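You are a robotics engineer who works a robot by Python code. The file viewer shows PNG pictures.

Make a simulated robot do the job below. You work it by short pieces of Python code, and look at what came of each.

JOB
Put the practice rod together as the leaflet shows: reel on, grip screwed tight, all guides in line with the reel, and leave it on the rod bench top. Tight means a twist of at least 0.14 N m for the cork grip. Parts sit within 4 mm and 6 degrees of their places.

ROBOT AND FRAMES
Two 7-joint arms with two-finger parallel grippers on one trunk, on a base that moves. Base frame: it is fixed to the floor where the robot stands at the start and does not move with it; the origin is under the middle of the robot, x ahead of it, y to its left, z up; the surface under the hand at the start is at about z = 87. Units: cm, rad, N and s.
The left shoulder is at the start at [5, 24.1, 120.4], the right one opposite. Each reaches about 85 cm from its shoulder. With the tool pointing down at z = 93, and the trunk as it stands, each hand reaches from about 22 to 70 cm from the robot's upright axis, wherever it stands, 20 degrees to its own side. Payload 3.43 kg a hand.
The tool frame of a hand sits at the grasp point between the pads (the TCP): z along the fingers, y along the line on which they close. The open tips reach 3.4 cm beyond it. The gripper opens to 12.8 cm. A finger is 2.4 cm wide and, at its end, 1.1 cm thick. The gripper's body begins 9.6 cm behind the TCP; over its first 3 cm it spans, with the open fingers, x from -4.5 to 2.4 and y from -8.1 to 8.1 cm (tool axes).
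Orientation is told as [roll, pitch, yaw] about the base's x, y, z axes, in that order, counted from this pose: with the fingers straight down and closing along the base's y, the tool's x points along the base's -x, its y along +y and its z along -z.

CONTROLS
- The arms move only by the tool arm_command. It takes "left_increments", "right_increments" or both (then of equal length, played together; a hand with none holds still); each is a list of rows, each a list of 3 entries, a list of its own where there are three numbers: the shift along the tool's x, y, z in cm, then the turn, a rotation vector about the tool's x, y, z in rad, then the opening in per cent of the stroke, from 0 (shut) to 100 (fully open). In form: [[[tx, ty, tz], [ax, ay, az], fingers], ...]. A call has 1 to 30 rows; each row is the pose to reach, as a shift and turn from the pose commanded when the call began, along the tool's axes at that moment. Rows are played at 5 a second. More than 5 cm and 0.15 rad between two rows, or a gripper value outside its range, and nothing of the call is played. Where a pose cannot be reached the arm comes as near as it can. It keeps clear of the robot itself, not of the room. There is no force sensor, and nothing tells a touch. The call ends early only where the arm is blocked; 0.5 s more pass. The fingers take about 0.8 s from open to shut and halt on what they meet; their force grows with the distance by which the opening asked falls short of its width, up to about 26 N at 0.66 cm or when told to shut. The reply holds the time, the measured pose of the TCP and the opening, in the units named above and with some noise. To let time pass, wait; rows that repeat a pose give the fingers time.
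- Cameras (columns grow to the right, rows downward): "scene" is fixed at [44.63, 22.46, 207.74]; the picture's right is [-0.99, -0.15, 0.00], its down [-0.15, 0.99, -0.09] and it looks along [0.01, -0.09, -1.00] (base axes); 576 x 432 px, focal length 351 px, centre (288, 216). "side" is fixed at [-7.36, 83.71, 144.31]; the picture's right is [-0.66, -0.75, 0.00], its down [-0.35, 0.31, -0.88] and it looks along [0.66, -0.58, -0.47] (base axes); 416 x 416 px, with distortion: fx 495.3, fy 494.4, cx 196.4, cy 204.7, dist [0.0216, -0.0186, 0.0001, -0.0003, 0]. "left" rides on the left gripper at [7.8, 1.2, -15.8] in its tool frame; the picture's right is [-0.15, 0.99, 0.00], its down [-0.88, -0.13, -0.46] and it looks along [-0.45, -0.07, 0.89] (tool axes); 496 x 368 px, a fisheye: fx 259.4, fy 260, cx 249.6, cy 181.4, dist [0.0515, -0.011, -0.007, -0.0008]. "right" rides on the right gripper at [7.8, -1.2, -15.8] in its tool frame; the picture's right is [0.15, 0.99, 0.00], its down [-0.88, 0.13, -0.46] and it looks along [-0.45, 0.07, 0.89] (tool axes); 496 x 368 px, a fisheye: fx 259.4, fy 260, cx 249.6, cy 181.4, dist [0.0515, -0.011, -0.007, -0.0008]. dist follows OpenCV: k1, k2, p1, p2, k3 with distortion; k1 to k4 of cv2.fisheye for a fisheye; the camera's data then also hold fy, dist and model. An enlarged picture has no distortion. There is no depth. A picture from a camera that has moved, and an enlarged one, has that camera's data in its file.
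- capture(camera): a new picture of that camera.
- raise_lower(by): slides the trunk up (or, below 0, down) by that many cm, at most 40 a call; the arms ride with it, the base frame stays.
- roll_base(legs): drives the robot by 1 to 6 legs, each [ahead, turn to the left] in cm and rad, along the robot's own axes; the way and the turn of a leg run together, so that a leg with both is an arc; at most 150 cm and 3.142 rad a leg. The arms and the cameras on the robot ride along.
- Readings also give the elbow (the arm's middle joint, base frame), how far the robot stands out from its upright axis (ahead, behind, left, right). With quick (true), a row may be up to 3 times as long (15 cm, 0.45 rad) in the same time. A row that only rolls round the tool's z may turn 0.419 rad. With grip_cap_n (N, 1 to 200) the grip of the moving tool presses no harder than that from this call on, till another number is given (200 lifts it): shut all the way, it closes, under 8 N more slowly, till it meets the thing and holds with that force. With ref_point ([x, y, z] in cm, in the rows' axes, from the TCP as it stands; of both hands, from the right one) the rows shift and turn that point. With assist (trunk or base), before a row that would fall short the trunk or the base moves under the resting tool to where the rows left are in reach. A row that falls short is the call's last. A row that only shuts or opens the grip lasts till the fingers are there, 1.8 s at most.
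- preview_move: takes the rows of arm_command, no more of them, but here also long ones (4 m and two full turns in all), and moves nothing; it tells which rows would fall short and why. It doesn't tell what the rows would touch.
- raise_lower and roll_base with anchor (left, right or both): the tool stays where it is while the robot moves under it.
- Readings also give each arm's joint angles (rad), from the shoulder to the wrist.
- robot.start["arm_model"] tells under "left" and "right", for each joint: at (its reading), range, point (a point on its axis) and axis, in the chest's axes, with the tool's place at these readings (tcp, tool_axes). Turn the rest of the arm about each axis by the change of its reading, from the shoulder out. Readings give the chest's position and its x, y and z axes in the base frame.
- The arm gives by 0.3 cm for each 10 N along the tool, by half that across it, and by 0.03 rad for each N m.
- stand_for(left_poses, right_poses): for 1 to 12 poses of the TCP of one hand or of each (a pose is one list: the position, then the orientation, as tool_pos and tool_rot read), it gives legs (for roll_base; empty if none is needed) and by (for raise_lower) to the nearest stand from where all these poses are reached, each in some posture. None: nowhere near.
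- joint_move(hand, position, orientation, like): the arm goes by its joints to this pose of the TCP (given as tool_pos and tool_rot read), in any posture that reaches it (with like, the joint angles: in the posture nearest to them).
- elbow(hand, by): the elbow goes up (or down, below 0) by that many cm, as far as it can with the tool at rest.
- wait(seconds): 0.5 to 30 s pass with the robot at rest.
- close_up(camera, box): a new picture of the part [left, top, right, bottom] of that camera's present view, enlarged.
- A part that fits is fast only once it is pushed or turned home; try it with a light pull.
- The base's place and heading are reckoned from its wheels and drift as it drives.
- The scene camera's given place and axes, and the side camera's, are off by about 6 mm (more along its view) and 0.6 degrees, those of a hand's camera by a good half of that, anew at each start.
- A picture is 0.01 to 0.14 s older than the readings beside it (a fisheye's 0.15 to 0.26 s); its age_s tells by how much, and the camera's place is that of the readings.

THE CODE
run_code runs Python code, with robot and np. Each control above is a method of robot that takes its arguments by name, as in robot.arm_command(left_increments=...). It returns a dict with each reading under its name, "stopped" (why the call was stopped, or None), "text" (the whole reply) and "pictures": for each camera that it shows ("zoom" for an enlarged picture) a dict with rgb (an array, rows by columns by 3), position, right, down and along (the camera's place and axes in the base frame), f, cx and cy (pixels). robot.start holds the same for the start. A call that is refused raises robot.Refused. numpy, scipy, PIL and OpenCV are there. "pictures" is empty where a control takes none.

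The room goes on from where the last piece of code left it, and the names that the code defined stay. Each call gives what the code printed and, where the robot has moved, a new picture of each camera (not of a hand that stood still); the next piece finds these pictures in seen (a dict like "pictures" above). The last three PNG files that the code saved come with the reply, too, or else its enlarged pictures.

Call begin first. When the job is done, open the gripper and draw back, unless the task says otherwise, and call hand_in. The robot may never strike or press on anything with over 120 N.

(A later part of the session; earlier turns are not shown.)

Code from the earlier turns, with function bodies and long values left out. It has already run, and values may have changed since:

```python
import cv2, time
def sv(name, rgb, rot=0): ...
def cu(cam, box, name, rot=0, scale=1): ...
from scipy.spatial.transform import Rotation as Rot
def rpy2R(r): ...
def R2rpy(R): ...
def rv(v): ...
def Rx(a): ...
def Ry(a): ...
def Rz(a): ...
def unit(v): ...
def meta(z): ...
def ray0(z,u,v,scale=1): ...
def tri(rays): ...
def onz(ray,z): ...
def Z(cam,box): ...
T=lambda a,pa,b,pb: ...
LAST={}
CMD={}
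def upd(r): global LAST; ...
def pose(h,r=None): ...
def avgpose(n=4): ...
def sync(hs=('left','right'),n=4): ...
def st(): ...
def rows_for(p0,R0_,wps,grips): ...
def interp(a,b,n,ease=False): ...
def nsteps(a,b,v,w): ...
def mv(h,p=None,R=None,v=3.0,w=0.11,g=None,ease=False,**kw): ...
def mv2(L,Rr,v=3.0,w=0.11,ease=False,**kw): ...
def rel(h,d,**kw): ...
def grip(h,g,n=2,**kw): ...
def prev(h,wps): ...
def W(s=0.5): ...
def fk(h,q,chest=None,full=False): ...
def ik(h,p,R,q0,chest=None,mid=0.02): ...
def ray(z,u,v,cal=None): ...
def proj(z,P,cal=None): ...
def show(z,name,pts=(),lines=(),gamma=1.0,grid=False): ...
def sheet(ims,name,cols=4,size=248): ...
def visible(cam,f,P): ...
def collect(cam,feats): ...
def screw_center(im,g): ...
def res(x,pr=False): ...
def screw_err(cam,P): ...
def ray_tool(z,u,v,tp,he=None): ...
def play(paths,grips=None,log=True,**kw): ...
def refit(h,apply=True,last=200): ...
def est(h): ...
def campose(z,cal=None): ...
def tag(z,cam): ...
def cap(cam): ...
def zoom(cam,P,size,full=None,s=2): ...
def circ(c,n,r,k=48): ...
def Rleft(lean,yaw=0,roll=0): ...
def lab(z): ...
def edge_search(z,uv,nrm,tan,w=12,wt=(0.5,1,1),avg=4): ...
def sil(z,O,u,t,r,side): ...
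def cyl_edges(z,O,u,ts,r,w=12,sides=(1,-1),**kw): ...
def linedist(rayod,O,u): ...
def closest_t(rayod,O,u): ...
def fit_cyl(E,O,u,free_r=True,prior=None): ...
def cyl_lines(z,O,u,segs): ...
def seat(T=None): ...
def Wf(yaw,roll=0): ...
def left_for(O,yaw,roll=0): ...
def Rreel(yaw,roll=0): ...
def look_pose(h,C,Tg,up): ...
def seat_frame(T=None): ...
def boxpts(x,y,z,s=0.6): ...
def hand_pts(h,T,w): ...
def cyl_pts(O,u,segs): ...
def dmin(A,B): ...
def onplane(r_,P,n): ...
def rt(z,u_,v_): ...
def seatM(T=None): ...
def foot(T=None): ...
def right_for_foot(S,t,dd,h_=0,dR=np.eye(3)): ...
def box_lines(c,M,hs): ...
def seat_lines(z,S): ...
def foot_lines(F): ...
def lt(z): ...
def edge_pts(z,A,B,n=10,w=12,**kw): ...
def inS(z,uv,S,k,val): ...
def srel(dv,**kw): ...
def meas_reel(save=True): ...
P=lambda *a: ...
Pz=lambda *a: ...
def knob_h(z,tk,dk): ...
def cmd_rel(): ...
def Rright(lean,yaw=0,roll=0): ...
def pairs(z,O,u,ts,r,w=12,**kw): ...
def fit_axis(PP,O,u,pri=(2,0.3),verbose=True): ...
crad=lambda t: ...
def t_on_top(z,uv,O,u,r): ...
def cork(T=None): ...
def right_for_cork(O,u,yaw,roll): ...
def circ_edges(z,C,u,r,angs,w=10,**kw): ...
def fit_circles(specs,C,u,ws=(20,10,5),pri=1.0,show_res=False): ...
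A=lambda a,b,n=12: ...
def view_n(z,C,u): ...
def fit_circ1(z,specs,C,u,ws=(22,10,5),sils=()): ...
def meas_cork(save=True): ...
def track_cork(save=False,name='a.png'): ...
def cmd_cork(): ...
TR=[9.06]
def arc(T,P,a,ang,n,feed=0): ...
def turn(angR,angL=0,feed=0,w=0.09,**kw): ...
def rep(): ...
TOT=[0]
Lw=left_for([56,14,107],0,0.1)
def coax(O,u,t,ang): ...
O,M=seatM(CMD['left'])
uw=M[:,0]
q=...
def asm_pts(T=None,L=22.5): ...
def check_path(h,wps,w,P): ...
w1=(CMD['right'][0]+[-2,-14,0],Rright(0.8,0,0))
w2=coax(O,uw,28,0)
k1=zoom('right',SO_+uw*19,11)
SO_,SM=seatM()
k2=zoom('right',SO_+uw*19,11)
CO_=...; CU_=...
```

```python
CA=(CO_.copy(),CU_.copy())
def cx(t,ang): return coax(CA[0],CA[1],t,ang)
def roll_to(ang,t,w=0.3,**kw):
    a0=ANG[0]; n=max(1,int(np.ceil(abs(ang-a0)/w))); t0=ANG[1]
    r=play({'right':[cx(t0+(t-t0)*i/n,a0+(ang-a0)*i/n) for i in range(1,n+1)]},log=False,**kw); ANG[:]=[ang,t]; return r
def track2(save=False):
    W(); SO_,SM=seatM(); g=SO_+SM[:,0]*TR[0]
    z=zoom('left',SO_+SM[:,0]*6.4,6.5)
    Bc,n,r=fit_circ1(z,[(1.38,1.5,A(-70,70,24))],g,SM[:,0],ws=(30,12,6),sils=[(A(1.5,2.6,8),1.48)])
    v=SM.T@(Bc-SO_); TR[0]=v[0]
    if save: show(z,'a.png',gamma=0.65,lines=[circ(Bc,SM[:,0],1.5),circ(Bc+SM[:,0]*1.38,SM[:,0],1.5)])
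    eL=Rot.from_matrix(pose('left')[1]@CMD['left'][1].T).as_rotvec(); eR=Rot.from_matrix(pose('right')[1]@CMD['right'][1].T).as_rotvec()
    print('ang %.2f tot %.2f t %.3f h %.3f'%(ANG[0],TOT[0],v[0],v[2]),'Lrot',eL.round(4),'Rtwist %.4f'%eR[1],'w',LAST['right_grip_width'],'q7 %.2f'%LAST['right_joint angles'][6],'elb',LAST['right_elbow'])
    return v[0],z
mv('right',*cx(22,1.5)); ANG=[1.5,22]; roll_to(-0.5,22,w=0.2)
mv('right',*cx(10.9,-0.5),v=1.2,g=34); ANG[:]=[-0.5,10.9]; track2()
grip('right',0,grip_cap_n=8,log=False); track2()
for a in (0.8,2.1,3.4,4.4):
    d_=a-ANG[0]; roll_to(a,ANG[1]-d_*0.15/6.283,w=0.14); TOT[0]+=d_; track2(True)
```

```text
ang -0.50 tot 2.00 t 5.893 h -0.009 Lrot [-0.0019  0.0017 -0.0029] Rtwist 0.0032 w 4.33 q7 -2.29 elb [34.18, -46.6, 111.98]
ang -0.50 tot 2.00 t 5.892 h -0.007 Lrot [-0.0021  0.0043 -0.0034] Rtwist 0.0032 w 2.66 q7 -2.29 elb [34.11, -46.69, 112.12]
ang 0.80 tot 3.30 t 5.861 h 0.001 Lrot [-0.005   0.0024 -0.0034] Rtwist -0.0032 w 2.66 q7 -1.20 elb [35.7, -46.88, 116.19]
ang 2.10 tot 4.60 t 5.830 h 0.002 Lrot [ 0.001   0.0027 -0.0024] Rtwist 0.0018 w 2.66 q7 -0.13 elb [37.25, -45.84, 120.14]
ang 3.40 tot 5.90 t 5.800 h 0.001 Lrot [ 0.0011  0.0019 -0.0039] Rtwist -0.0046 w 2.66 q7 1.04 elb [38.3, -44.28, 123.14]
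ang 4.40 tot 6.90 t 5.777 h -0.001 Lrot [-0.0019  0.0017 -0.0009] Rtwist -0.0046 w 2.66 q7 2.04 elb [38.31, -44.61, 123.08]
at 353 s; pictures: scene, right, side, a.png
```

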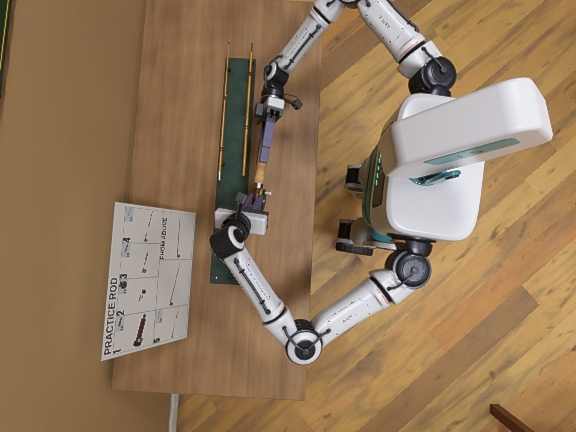

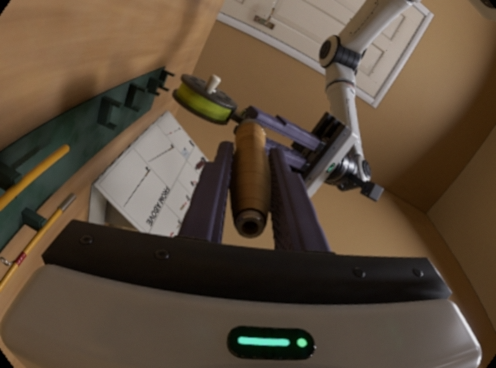

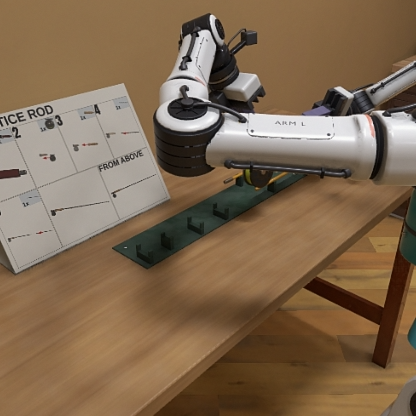

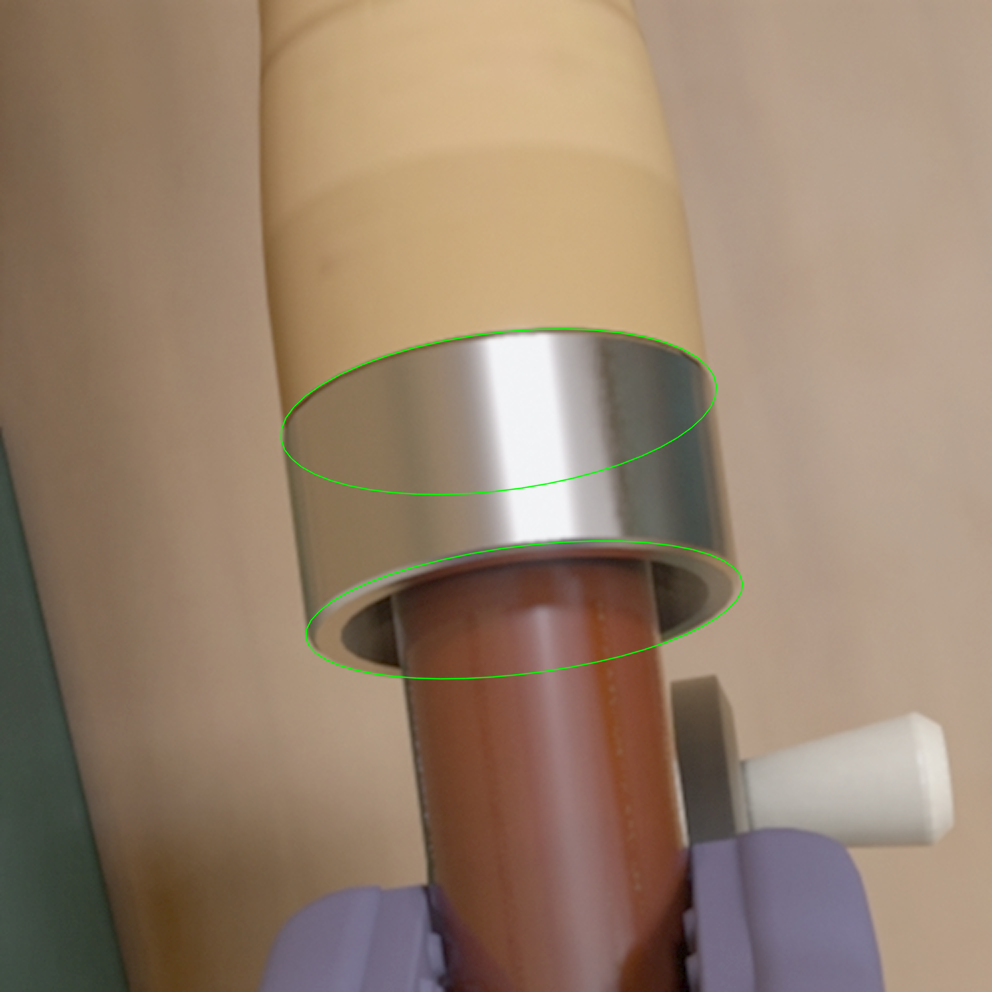

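```python
def regrip(cap=8,a=-0.5):
    grip('right',34,log=False); roll_to(a,ANG[1],w=0.14); grip('right',0,grip_cap_n=cap,log=False)
stall=False
for k in range(4):
    regrip(); t0,_=track2()
    for a in np.arange(0.2,4.41,0.7):
        d_=a-ANG[0]; roll_to(a,ANG[1]-d_*0.15/6.283,w=0.14); TOT[0]+=d_; t1,z=track2(True)
        if t0-t1<0.009: stall=True; break
        t0=t1
    if stall: break
print(stall)
```

```text
ang -0.50 tot 6.90 t 5.776 h 0.004 Lrot [-0.004   0.0033 -0.0039] Rtwist -0.0008 w 2.65 q7 -2.05 elb [32.93, -45.34, 107.61]
ang 0.20 tot 7.60 t 5.759 h 0.002 Lrot [-0.0059  0.0015 -0.0029] Rtwist -0.0013 w 2.65 q7 -1.45 elb [33.24, -45.84, 109.59]
ang 0.90 tot 8.30 t 5.743 h -0.000 Lrot [-0.0019  0.0008  0.0016] Rtwist -0.0022 w 2.65 q7 -0.87 elb [34.15, -46.42, 111.43]
ang 1.60 tot 9.00 t 5.726 h -0.004 Lrot [-0.002   0.0026 -0.0024] Rtwist 0.0028 w 2.65 q7 -0.29 elb [34.78, -46.83, 113.89]
ang 2.30 tot 9.70 t 5.710 h 0.001 Lrot [-0.001   0.0026 -0.0034] Rtwist 0.0018 w 2.65 q7 0.29 elb [35.77, -46.82, 116.39]
ang 3.00 tot 10.40 t 5.693 h -0.001 Lrot [ 0.001   0.0027 -0.0034] Rtwist -0.0001 w 2.65 q7 0.87 elb [36.86, -46.15, 118.68]
ang 3.70 tot 11.10 t 5.677 h 0.005 Lrot [-0.0009  0.0009 -0.0024] Rtwist -0.0016 w 2.65 q7 1.45 elb [37.55, -46.01, 120.75]
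ang 4.40 tot 11.80 t 5.660 h -0.000 Lrot [-0.001   0.0026 -0.0034] Rtwist 0.0044 w 2.65 q7 2.05 elb [38.44, -44.56, 123.42]
ang -0.50 tot 11.80 t 5.660 h 0.004 Lrot [-0.001   0.0035 -0.0049] Rtwist 0.0012 w 2.63 q7 -2.04 elb [32.49, -44.81, 107.13]
ang 0.20 tot 12.50 t 5.643 h 0.007 Lrot [-0.0059  0.0006 -0.0014] Rtwist 0.0008 w 2.63 q7 -1.45 elb [33.51, -45.85, 109.67]
ang 0.90 tot 13.20 t 5.627 h 0.002 Lrot [-0.006   0.0023 -0.0004] Rtwist -0.0012 w 2.63 q7 -0.86 elb [33.94, -46.28, 111.43]
ang 1.60 tot 13.90 t 5.610 h 0.003 Lrot [-0.003   0.0025 -0.0024] Rtwist -0.0002 w 2.63 q7 -0.28 elb [34.86, -46.79, 113.58]
ang 2.30 tot 14.60 t 5.594 h 0.002 Lrot [-0.0011  0.0052 -0.0029] Rtwist -0.0022 w 2.63 q7 0.29 elb [35.74, -46.26, 116.22]
ang 3.00 tot 15.30 t 5.578 h 0.003 Lrot [ 0.      0.0027 -0.0044] Rtwist -0.0022 w 2.63 q7 0.85 elb [36.41, -46.01, 118.46]
ang 3.70 tot 16.00 t 5.561 h 0.007 Lrot [-0.004   0.0033 -0.0019] Rtwist -0.0026 w 2.63 q7 1.46 elb [37.33, -45.52, 120.59]
ang 4.40 tot 16.70 t 5.545 h 0.004 Lrot [-0.002   0.0026 -0.0014] Rtwist 0.0014 w 2.63 q7 2.05 elb [38.29, -44.8, 122.69]
ang -0.50 tot 16.70 t 5.544 h 0.002 Lrot [ 0.0009  0.0045 -0.0024] Rtwist -0.0008 w 2.68 q7 -2.04 elb [32.12, -44.71, 107.12]
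ang 0.20 tot 17.40 t 5.528 h 0.006 Lrot [ 0.001   0.0027 -0.0034] Rtwist 0.0038 w 2.68 q7 -1.45 elb [33.48, -45.87, 109.63]
ang 0.90 tot 18.10 t 5.511 h 0.001 Lrot [-0.001   0.0026 -0.0004] Rtwist -0.0012 w 2.68 q7 -0.87 elb [34.44, -46.14, 111.46]
ang 1.60 tot 18.80 t 5.495 h -0.015 Lrot [-0.004   0.0033 -0.0039] Rtwist -0.0002 w 2.64 q7 -0.30 elb [34.99, -46.45, 114.19]
ang 2.30 tot 19.50 t 5.478 h 0.003 Lrot [-0.002   0.0034 -0.0049] Rtwist 0.0018 w 2.64 q7 0.30 elb [36.06, -46.25, 115.78]
ang 3.00 tot 20.20 t 5.463 h 0.008 Lrot [-0.004   0.0024 -0.0024] Rtwist 0.0028 w 2.64 q7 0.87 elb [36.63, -45.82, 118.59]
ang 3.70 tot 20.90 t 5.446 h 0.004 Lrot [-0.0011  0.0044 -0.0044] Rtwist 0.0034 w 2.61 q7 1.45 elb [37.68, -45.41, 120.58]
ang 4.40 tot 21.60 t 5.430 h 0.007 Lrot [-0.003   0.0034 -0.0039] Rtwist 0.0034 w 2.6 q7 2.06 elb [38.49, -44.71, 122.32]
ang -0.50 tot 21.60 t 5.430 h 0.008 Lrot [-0.0041  0.0042 -0.0024] Rtwist 0.0012 w 2.67 q7 -2.02 elb [32.32, -44.69, 106.9]
ang 0.20 tot 22.30 t 5.412 h 0.003 Lrot [-0.0019  0.0008  0.0006] Rtwist 0.0018 w 2.66 q7 -1.44 elb [33.35, -45.8, 109.26]
ang 0.90 tot 23.00 t 5.397 h -0.015 Lrot [-0.002   0.0034 -0.0019] Rtwist -0.0012 w 2.67 q7 -0.86 elb [34.09, -45.92, 111.57]
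ang 1.60 tot 23.70 t 5.380 h 0.001 Lrot [-0.002   0.0034 -0.0019] Rtwist -0.0022 w 2.66 q7 -0.29 elb [34.97, -46.36, 114.04]
ang 2.30 tot 24.40 t 5.364 h 0.004 Lrot [-0.0029  0.0008 -0.0024] Rtwist 0.0038 w 2.66 q7 0.30 elb [36.04, -46.19, 115.79]
ang 3.00 tot 25.10 t 5.351 h -0.018 Lrot [-0.0039  0.0016  0.0001] Rtwist 0.0009 w 2.63 q7 0.88 elb [36.84, -46.0, 118.39]
ang 3.70 tot 25.80 t 5.348 h 0.005 Lrot [ 0.0011  0.0001 -0.0029] Rtwist 0.0044 w 2.64 q7 1.46 elb [37.7, -45.38, 120.24]
True
at 450 s; pictures: scene, right, side, a.png
```

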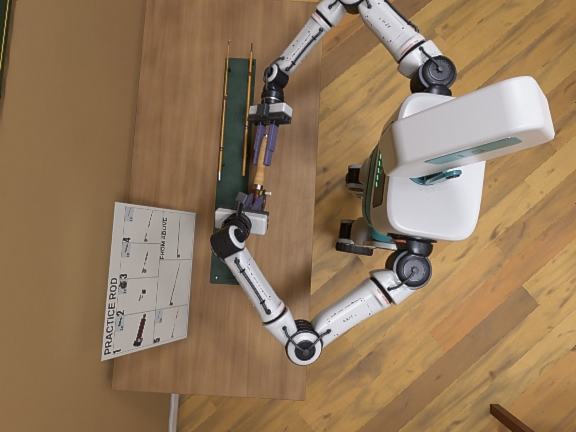

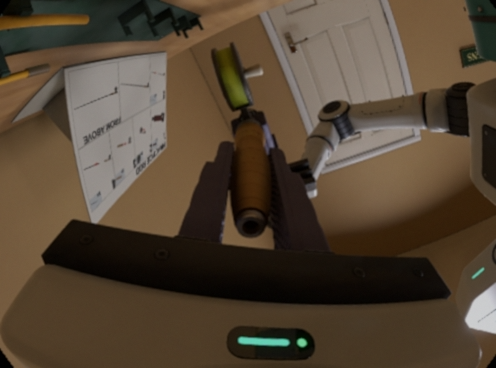

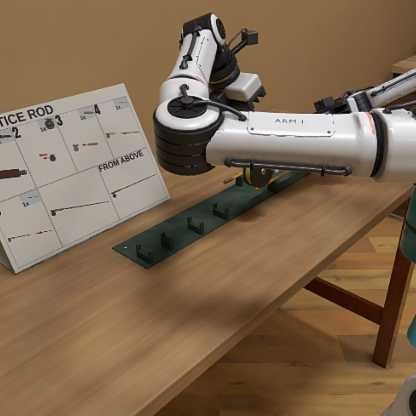

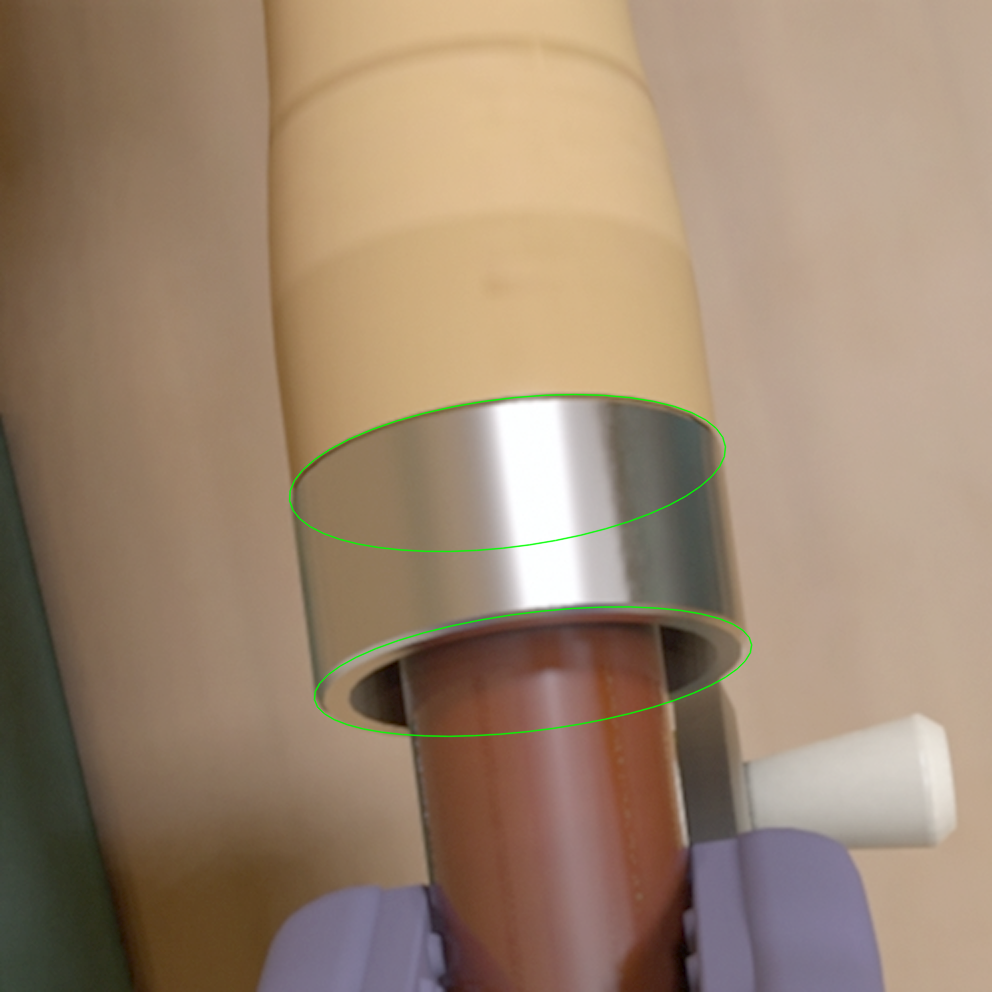

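```python
BOXC=None
def fixed_zoom(cam,box):
    z=tag(robot.close_up(camera=cam,box=box)['pictures']['zoom'],cam); z['s']=2; z['img']=cv2.resize(np.asarray(z['rgb']),None,fx=2,fy=2,interpolation=cv2.INTER_CUBIC); return z
def gray(z): return cv2.cvtColor(np.asarray(z['img']).astype(np.uint8),cv2.COLOR_RGB2GRAY).astype(np.float32)
def hp(g,s=12): return cv2.GaussianBlur(g,(0,0),1.5)-cv2.GaussianBlur(g,(0,0),s)
def match(g0,g1,c,hs,sr):
    t=g0[c[1]-hs[1]:c[1]+hs[1],c[0]-hs[0]:c[0]+hs[0]]; x0=max(0,c[0]-hs[0]-sr[0]); y0=max(0,c[1]-hs[1]-sr[1])
    r=cv2.matchTemplate(g1[y0:c[1]+hs[1]+sr[1],x0:c[0]+hs[0]+sr[0]],t,cv2.TM_CCOEFF_NORMED); _,mx,_,(i,j)=cv2.minMaxLoc(r)
    sub=lambda a,b,c_: 0.5*(a-c_)/(a-2*b+c_-1e-9)
    dx=sub(*r[j,i-1:i+2]) if 0<i<r.shape[1]-1 else 0; dy=sub(*r[j-1:j+2,i]) if 0<j<r.shape[0]-1 else 0
    return np.array([x0+i+dx-(c[0]-hs[0]),y0+j+dy-(c[1]-hs[1]),mx])
BOX1=[198,62,284,148]
grip('right',34,log=False); roll_to(0.0,ANG[1],w=0.14); W()
zc0=fixed_zoom('left',BOX1); f0=cap('left'); print(zc0['f']); show(zc0,'a.png',gamma=0.8); sv('b.png',cv2.resize(np.asarray(f0['rgb']),None,fx=2,fy=2)); track2();
```

```text
1355.1
ang 0.00 tot 25.80 t 5.348 h 0.007 Lrot [ 0.0002 -0.0008 -0.0004] Rtwist -0.0009 w 4.32 q7 -1.60 elb [32.81, -45.56, 108.74]
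at 458 s; pictures: scene, right, side, a.png, b.png
```

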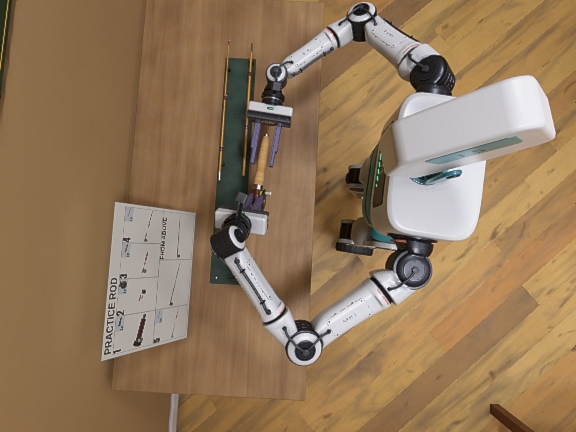

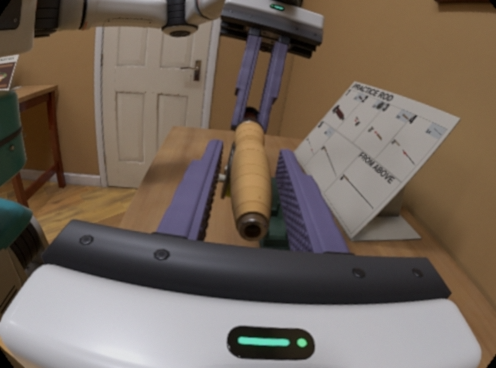

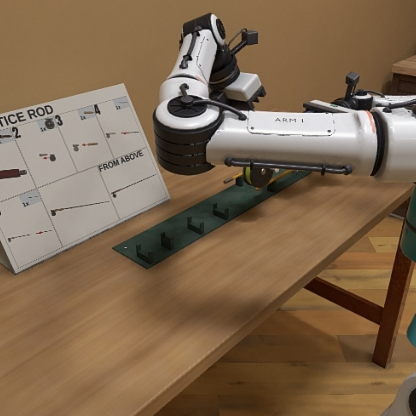

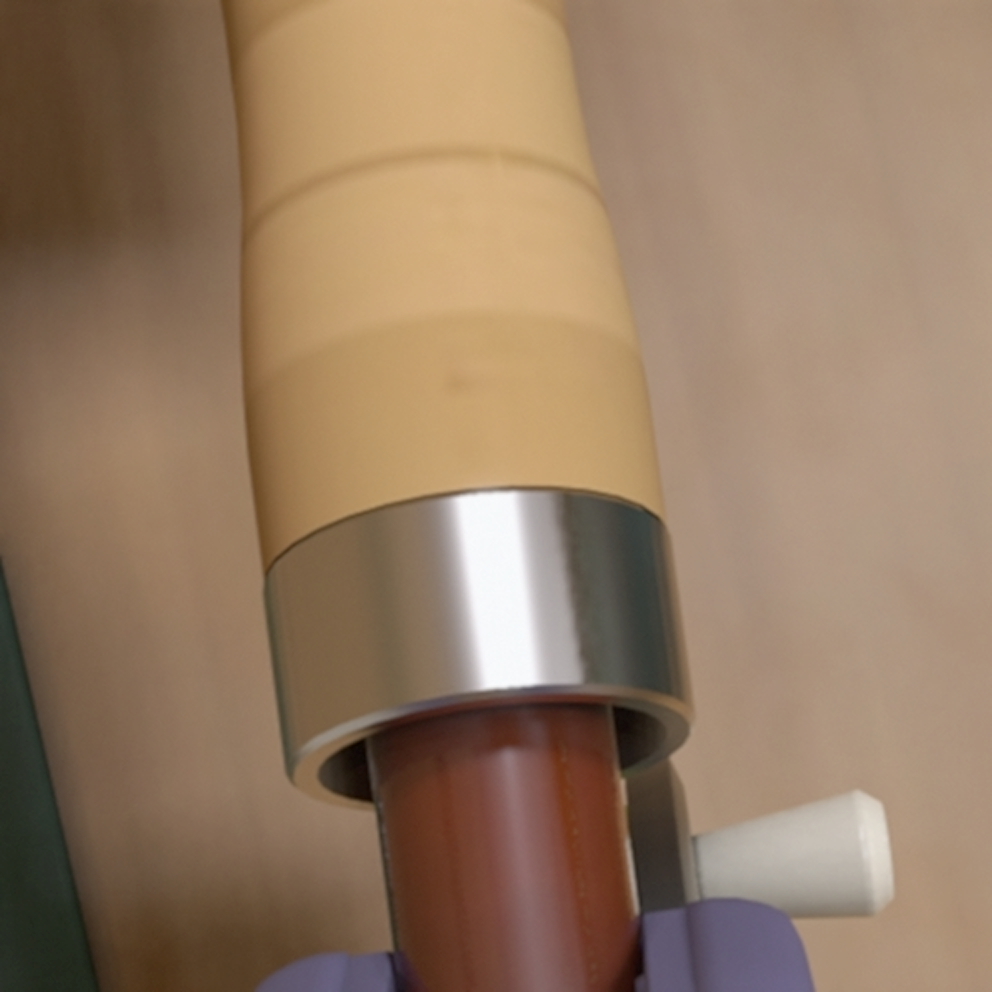

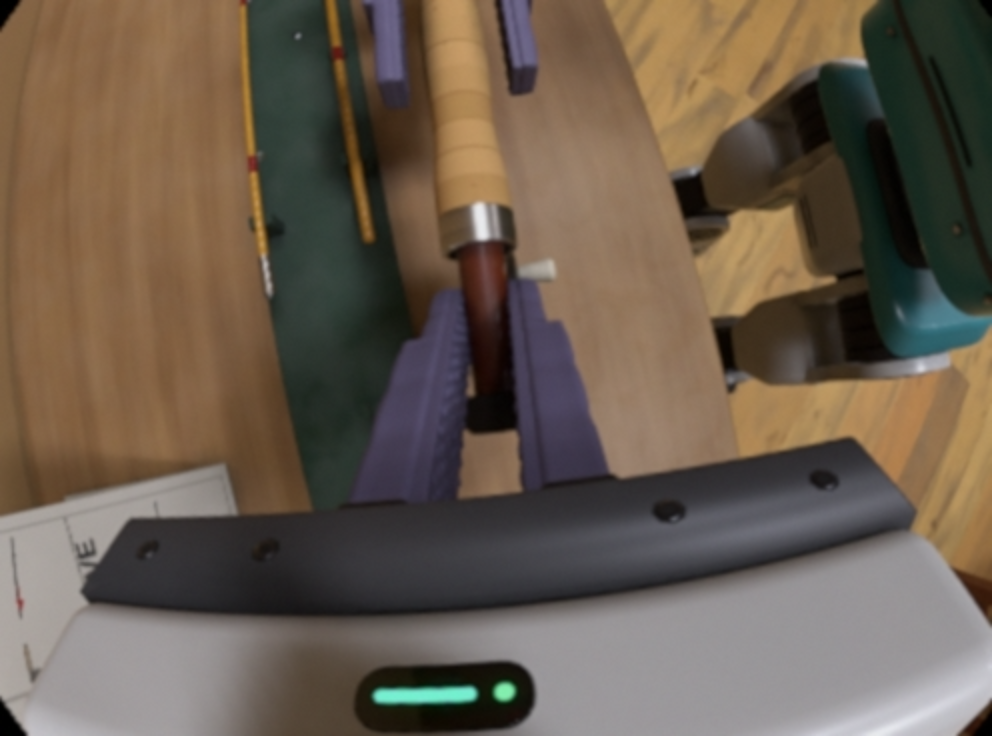

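```python
BOX2=[325,60,405,140]
zb0=fixed_zoom('left',BOX2); print(zb0['f'])
g0=hp(gray(zc0)); b0=hp(gray(zb0))
SO_,SM=seatM()
def spot_angle(z,uv):
    S=seatM(z['poses']['left']); o,d_=ray(z,*uv); o=S[1].T@(o-S[0]); d_=S[1].T@d_
    a=d_[1:]@d_[1:]; b=2*o[1:]@d_[1:]; c=o[1:]@o[1:]-1.48**2; s_=(-b-np.sqrt(b*b-4*a*c))/(2*a); p=o+d_*s_
    return np.arctan2(-p[2],-p[1])
a0=spot_angle(zc0,(460,381)); SP=[np.array([460,381]),g0]
def gauge(tag_=''):
    z=fixed_zoom('left',BOX1); zb=fixed_zoom('left',BOX2); g=hp(gray(z))
    m=match(g0,g,(470,372),(38,26),(110,25)); k=match(g0,g,(860,850),(50,70),(45,20))
    b=match(b0,hp(gray(zb)),(500,500),(380,380),(60,60))
    ang=spot_angle(z,(460+m[0],381+m[1]))-a0
    # floor shift -> twist of the left hand
    r0=ray(zb0,500,500)[1]; r1=ray(zb0,500+b[0],500+b[1])[1]; tw=-np.cross(r0,r1)@(-SM[:,0])/0.85
    eL=Rot.from_matrix(pose('left')[1]@CMD['left'][1].T).as_rotvec()
    print(tag_,'wrist %.2f cork %.3f (%.2f) knob %.1f floor %.1f %.1f twist %.4f = %.2f Nm'%(ANG[0],ang,m[2],k[0],b[0],b[1],tw,tw/0.03),'Lrot',eL.round(4),'w',LAST['right_grip_width'])
    return z
gauge('free')
grip('right',0,grip_cap_n=13,log=False); W(); gauge('grip')
for a in (0.05,0.1,0.15,0.2,0.3,0.4):
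    roll_to(a,ANG[1],w=0.025); z=gauge()
show(z,'a.png',gamma=0.8);
```

```text
1173.8
free wrist 0.00 cork -0.001 (0.97) knob 0.0 floor -0.0 -0.0 twist 0.0000 = 0.00 Nm Lrot [ 0.0002 -0.0008 -0.0004] w 4.32
grip wrist 0.00 cork 0.001 (0.97) knob 0.0 floor 0.0 -0.2 twist -0.0000 = -0.00 Nm Lrot [ 0.0002 -0.0008 -0.0004] w 2.58
 wrist 0.05 cork 0.001 (0.97) knob 0.1 floor -8.6 3.5 twist 0.0032 = 0.11 Nm Lrot [-0.0019  0.0017  0.0011] w 2.64
 wrist 0.10 cork 0.001 (0.97) knob 0.3 floor -8.1 4.6 twist 0.0031 = 0.10 Nm Lrot [-0.0011  0.0035  0.0021] w 2.6
 wrist 0.15 cork 0.019 (0.96) knob 1.1 floor -9.8 0.1 twist 0.0034 = 0.11 Nm Lrot [ 0.0019  0.0045 -0.0004] w 2.6
 wrist 0.20 cork 0.051 (0.97) knob 2.7 floor -11.1 0.6 twist 0.0039 = 0.13 Nm Lrot [0.001  0.0019 0.0021] w 2.6
 wrist 0.30 cork 0.143 (0.96) knob 45.0 floor -11.4 4.0 twist 0.0042 = 0.14 Nm Lrot [0.001  0.0019 0.0021] w 2.6
 wrist 0.40 cork 0.226 (0.94) knob 45.0 floor -12.5 7.0 twist 0.0048 = 0.16 Nm Lrot [-0.0002  0.0053  0.0001] w 2.6
at 465 s; pictures: scene, right, side, a.png
```

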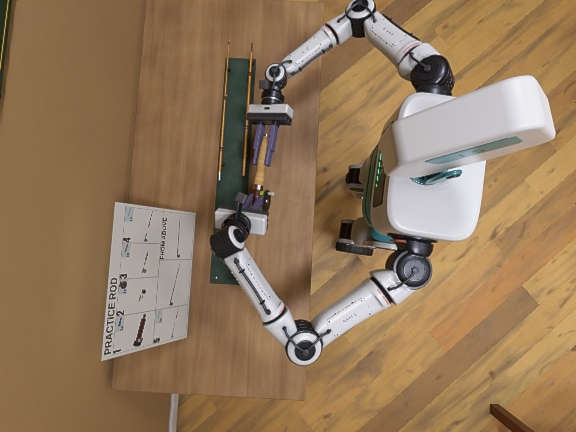

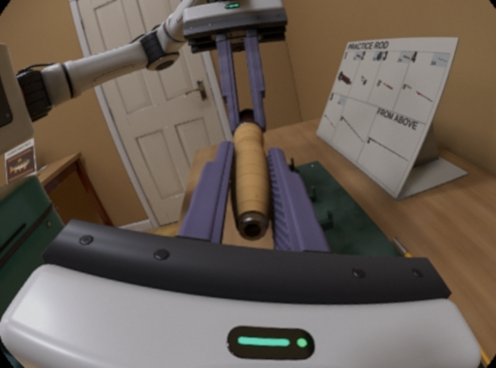

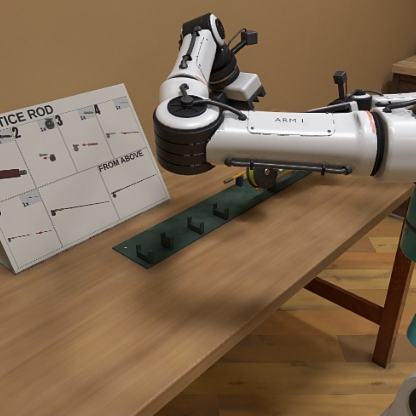

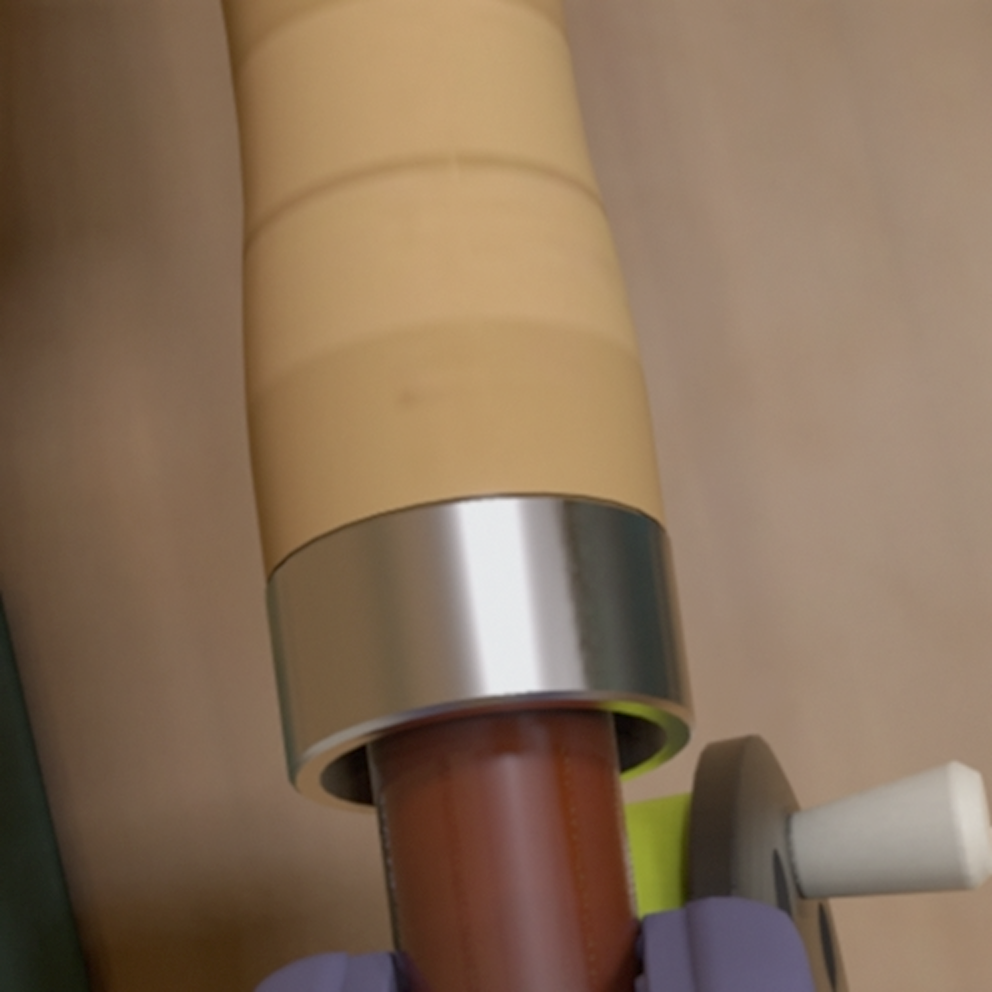

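```python
grip('right',36,log=False); W(); z=gauge('free')
roll_to(0.0,ANG[1],w=0.14); mv('right',*cx(23,0.0),v=1.5); W()
# roll of the seat in the left hand from the knob
S=seatM(); zk=zoom('left',S[0]+S[1]@[5.4,5,3],9); show(zk,'a.png',gamma=0.8,lines=[circ(S[0]+S[1]@[5.4,5.98*np.cos(p)-3.11*np.sin(p),3.11*np.cos(p)+5.98*np.sin(p)],S[1]@[0,-np.sin(p),np.cos(p)],0.4) for p in (0,0.1,0.2,0.3)])
zk2=zoom('right',S[0]+S[1]@[10,2.5,0],16); show(zk2,'b.png',gamma=0.8);
```

```text
free wrist 0.40 cork 0.232 (0.94) knob 45.0 floor 0.6 -0.2 twist -0.0002 = -0.01 Nm Lrot [ 0.0002 -0.0008 -0.0014] w 4.61
at 470 s; pictures: scene, right, side, a.png, b.png
```

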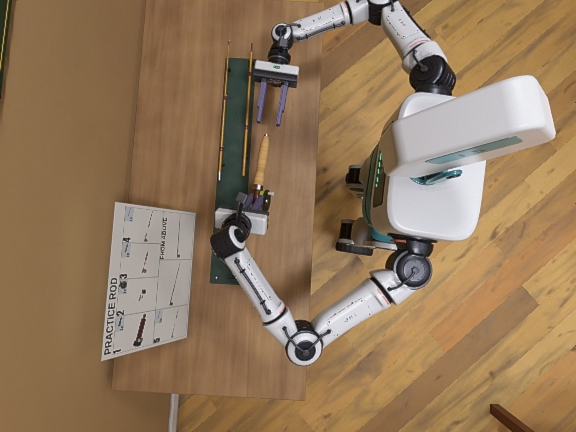

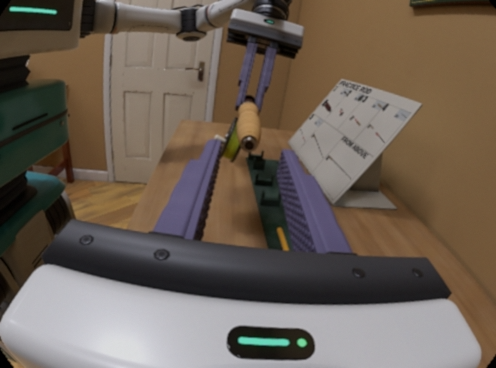

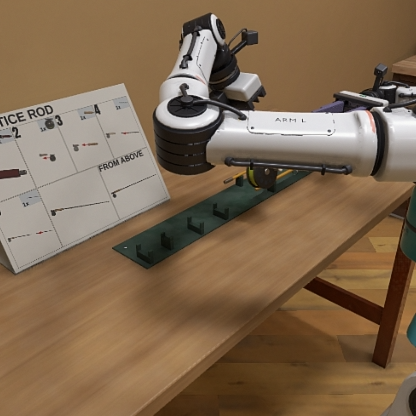

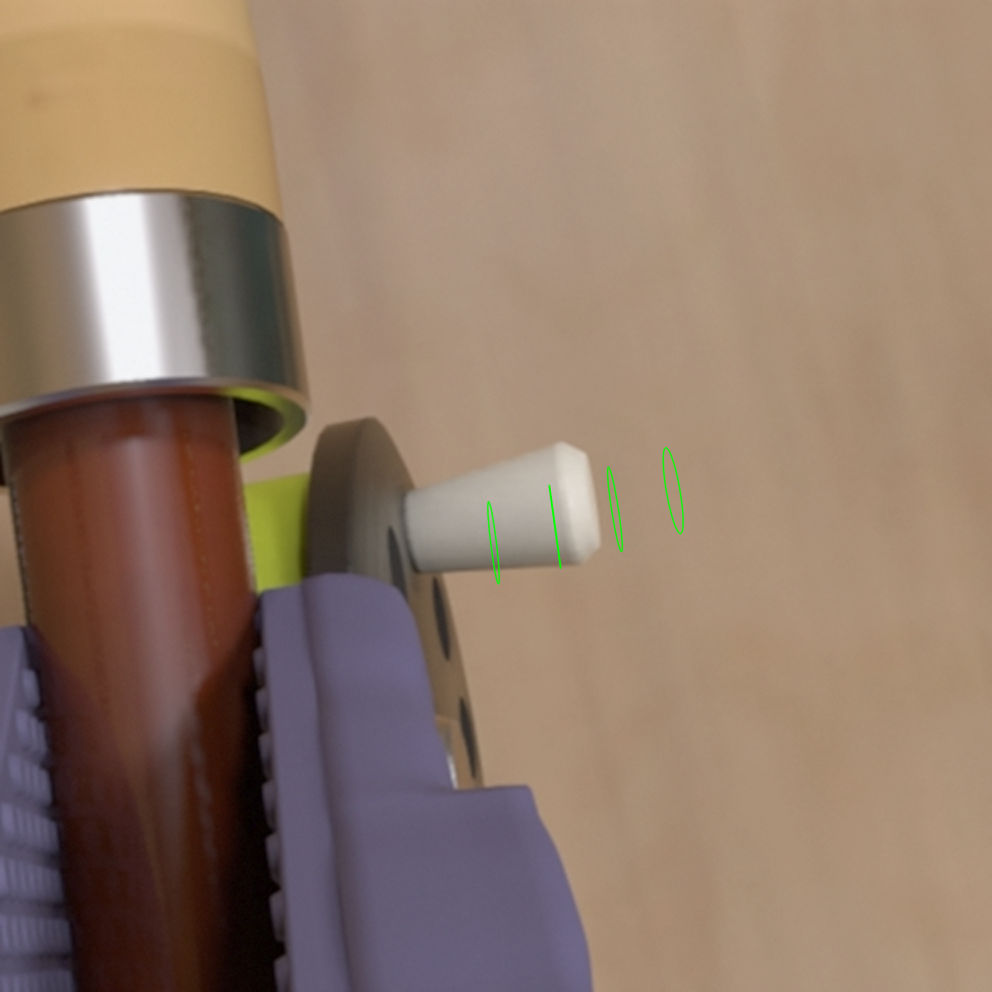

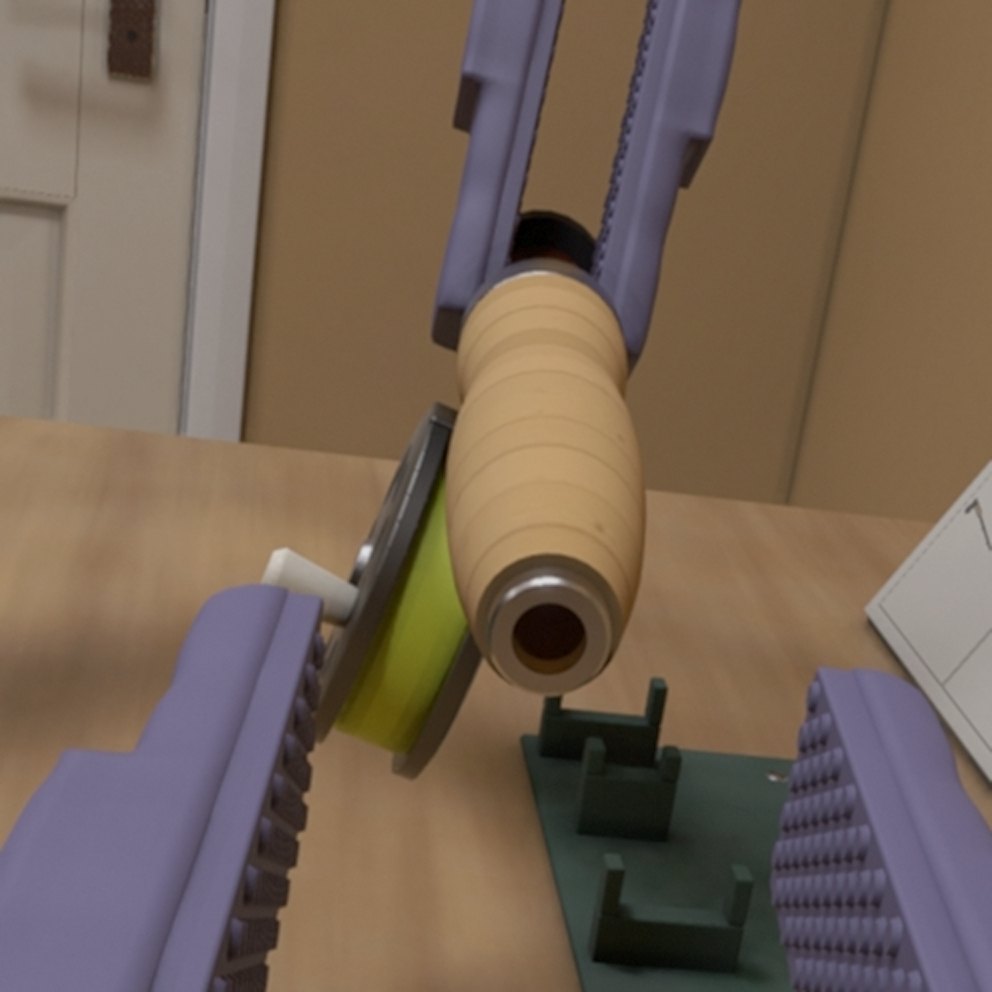

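```python
Lw=left_for([57,12,107],0,0.6); O,M=seatM(Lw); uw=M[:,0]
Rside=right_for_cork(O+uw*5.3,uw,0,-0.75); Rsp=(Rside[0]-Rside[1][:,2]*8,Rside[1])
w1=(cx(23,0)[0]+[-1,-1,5],Rright(1.0,0,-0.3))
print(ik('left',*Lw,LAST['left_joint angles']),ik('right',*Rsp,LAST['right_joint angles']),ik('right',*Rside,LAST['right_joint angles']))
check_path('right',[w1,Rsp],4.6,asm_pts(Lw)); prev('right',[w1,Rsp,Rside]); prev('left',[Lw])
mv('right',*w1,v=2); mv('left',*Lw,v=1,w=0.07); mv('right',*Rsp,v=2); W(); st()
SO_,SM=seatM(); k3=zoom('right',SO_+SM[:,0]*9,22); k4=zoom('left',SO_+SM[:,0]*11,14)
CO_,CU_=SO_+SM[:,0]*5.3,SM[:,0]
for w_ in (20,8):
    PP=pairs(k3,CO_,CU_,np.arange(1.6,15,0.4),crad,w_)+pairs(k4,CO_,CU_,np.arange(1.6,12,0.4),crad,w_)
    CO_,CU_=fit_axis(PP,CO_,CU_,pri=(1,0.03))
print(SM.T@(CO_+CU_*5.5-SO_),SM.T@CU_)
def cork_lines(z,O,u): return [[sil(z,O,u,t,crad(t),sd) for t in np.arange(1.4,16,0.3)] for sd in (1,-1)]+[circ(O+u*16.45,u,0.68),circ(O,u,1.5),circ(O+u*1.38,u,1.5)]
for z,n in ((k3,'a.png'),(k4,'b.png')): show(z,n,gamma=0.8,lines=cork_lines(z,CO_,CU_))
```

```text
(array([ 1.6137,  0.4806, -1.5319,  1.0477,  2.3441, -1.7674,  2.4109]), np.float64(0.00038708039967434173), np.float64(0.23968033362049157)) (array([ 1.7173,  0.8173, -1.4333,  2.4545, -2.0756,  1.1673,  0.0103]), np.float64(0.0009168121393551141), np.float64(0.058790685106761664)) (array([ 1.5421,  0.6578, -1.494 ,  2.268 , -2.2955,  1.1259, -0.0129]), np.float64(0.0005348220087852781), np.float64(0.2452963588272543))
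clearance [1.2, 2.0]
every row is in reach
every row is in reach
left [ 58.27  10.41 108.76] [0.67  0.423 1.884] w 1.66 err [ 0.0414 -0.0995  0.103 ] rot [-0.0011  0.002  -0.0005] 
    q [ 1.529  0.475 -1.353  1.051  2.224 -1.829  2.47 ] elb [ 43.48  36.36 121.39]
right [ 51.01  -3.74 113.41] [ 0.821  0.368 -1.203] w 4.61 err [ 0.0809  0.0773 -0.0751] rot [-0.0009 -0.0016 -0.0009] 
    q [ 1.613  0.796 -1.323  2.447 -2.082  1.237 -0.035] elb [ 37.88 -45.1  123.44]
t 476.1 chest [10.08, 0.08, 122.0]
axis fit n 58 med res 0.0053 [ 56.8625   6.6681 106.8349] [-0.001  -1.      0.0005]
axis fit n 59 med res 0.0029 [ 56.8607   6.6681 106.8387] [-0.0004 -1.     -0.0002]
[10.7999  0.2788 -0.0351] [ 1.      0.0035 -0.0044]
at 476 s; pictures: scene, right, left, side, a.png, b.png
```

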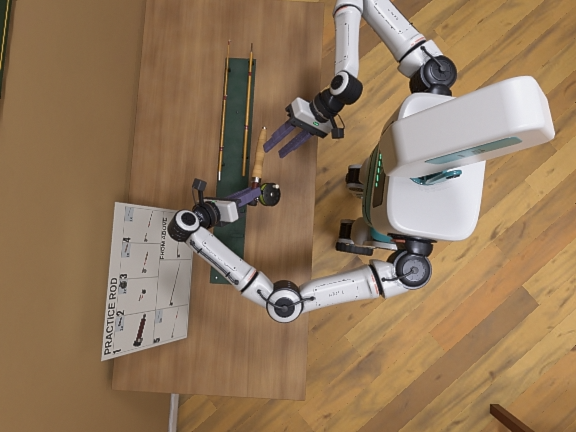

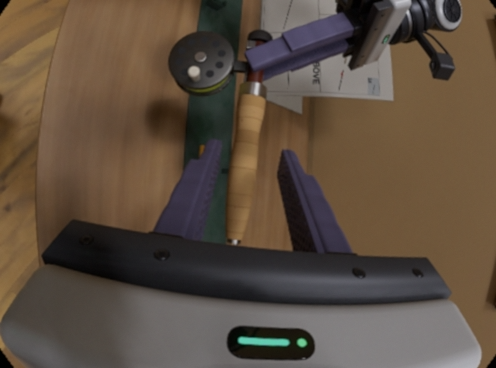

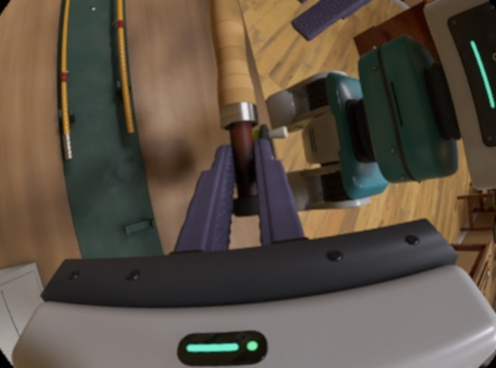

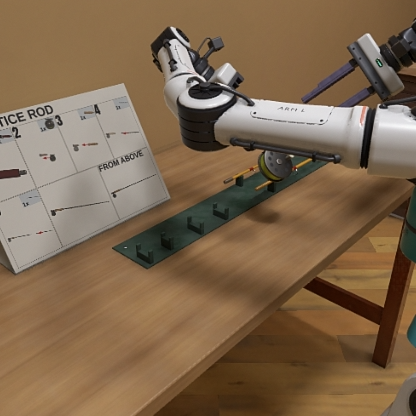

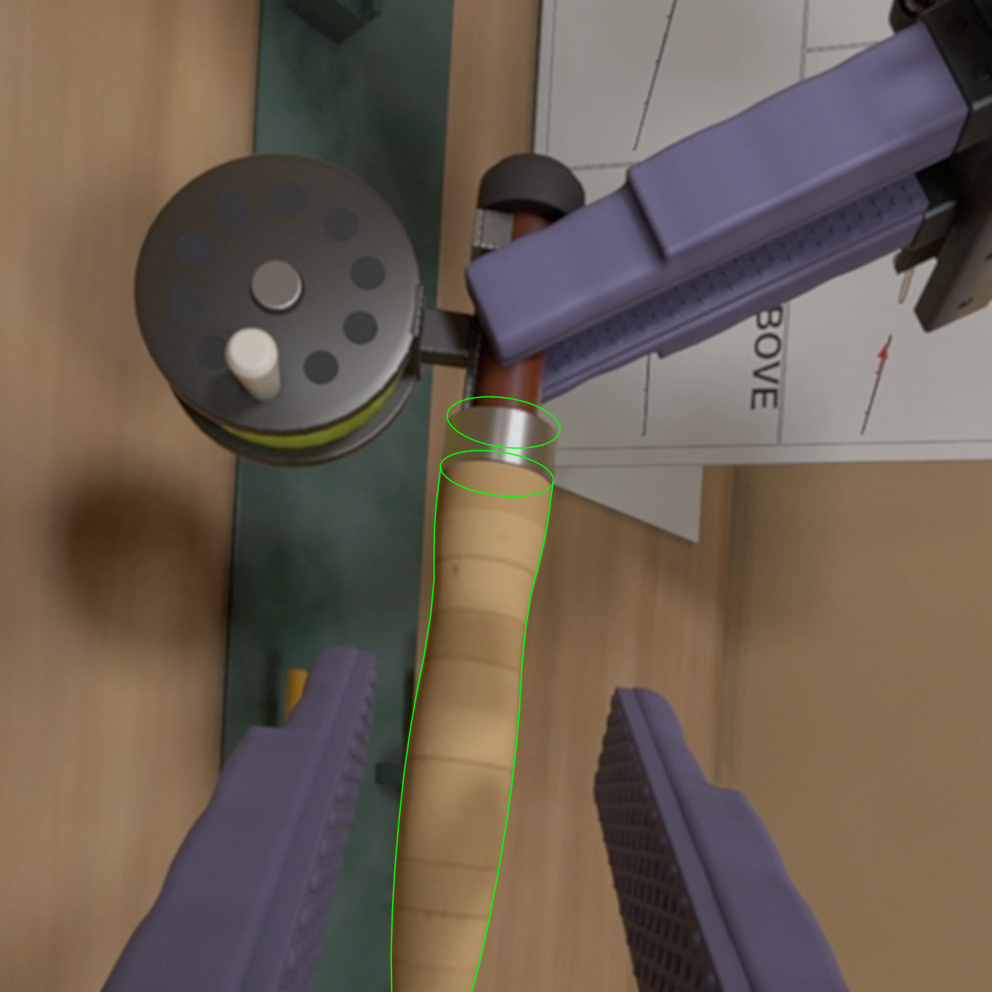

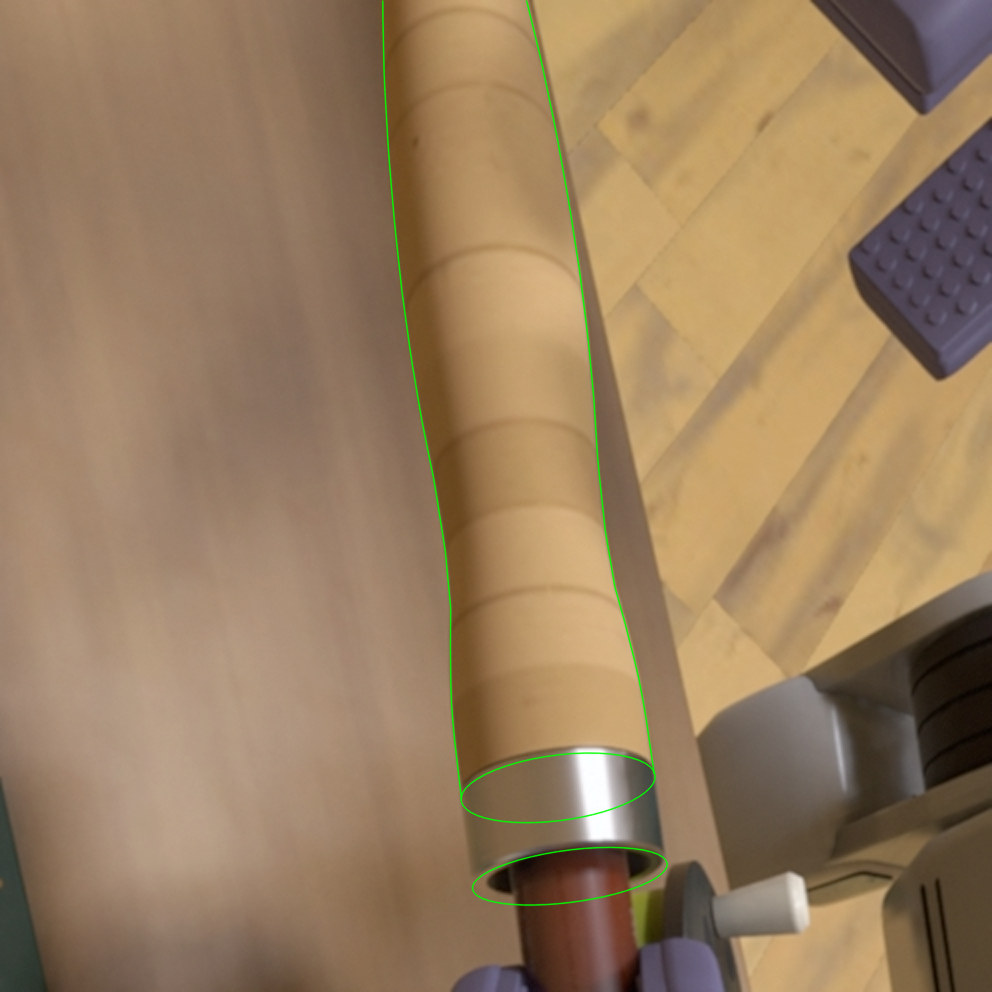

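```python
def side_pose(h,O,u,t,lean,roll,e):
    "side grasp on a line; roll about the line (0 = from above), e = fingertip beyond the line"
    up=unit(np.array([0,0,1.])-u*u[2]); up=rv(-u*roll)@up
    if h=='right': zt=-up*np.cos(lean)-u*np.sin(lean); xt=-u*np.cos(lean)+up*np.sin(lean)
    else: zt=-up*np.cos(lean)+u*np.sin(lean); xt=u*np.cos(lean)+up*np.sin(lean)
    return O+u*t-zt*(3.4-e),np.array([xt,np.cross(zt,xt),zt]).T
CO_=CO_+CU_*0.15
G=side_pose('right',CO_,CU_,5.45,0.28,-0.7,1.0); Gp=(G[0]-G[1][:,2]*5,G[1])
print(ik('right',*G,LAST['right_joint angles']),dmin(hand_pts('left',CMD['left'],1.7),hand_pts('right',G,4.6)))
prev('right',[Gp,G]); mv('right',*Gp,v=1.5); mv('right',*G,v=0.8); W(); st()
k5=zoom('right',CO_+CU_*4,14); k6=zoom('left',CO_+CU_*4,12)
O2,u2=CO_,CU_
PP=pairs(k5,O2,u2,np.arange(1.6,9,0.3),crad,12); O2,u2=fit_axis(PP,O2,u2,pri=(0.1,0.005)); Tg=est('right'); print('in tool',Tg[1].T@(O2+u2*5.45-Tg[0]),Tg[1].T@u2)
show(k5,'a.png',gamma=0.8,lines=cork_lines(k5,O2,u2)); show(k6,'b.png',gamma=0.8);
```

```text
(array([ 1.8735,  0.4526, -1.7118,  2.1881, -2.1026,  1.2559,  0.2112]), np.float64(0.00035911300964260994), np.float64(0.3251378780200853)) 5.514312955964666
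every row is in reach
left [ 58.09  10.33 108.76] [0.67  0.423 1.884] w 1.66 err [-0.1386 -0.1795  0.103 ] rot [-0.0011  0.002  -0.0005] 
    q [ 1.529  0.475 -1.353  1.051  2.224 -1.829  2.47 ] elb [ 43.48  36.36 121.39]
right [ 55.58   0.37 108.63] [ 0.723  0.216 -1.389] w 4.61 err [ 0.2079 -0.0352  0.0285] rot [ 0.0034 -0.0027 -0.0017] 
    q [ 1.628  0.457 -1.484  2.183 -2.189  1.44   0.086] elb [ 43.69 -36.11 123.83]
t 479.2 chest [10.11, 0.1, 122.05]
axis fit n 25 med res 0.0017 [ 56.8612   6.5181 106.8411] [ 0.0001 -1.      0.0004]
in tool [ 0.0162 -0.0553  2.3686] [-0.9606  0.0042 -0.2779]
at 479 s; pictures: scene, right, side, a.png, b.png
```

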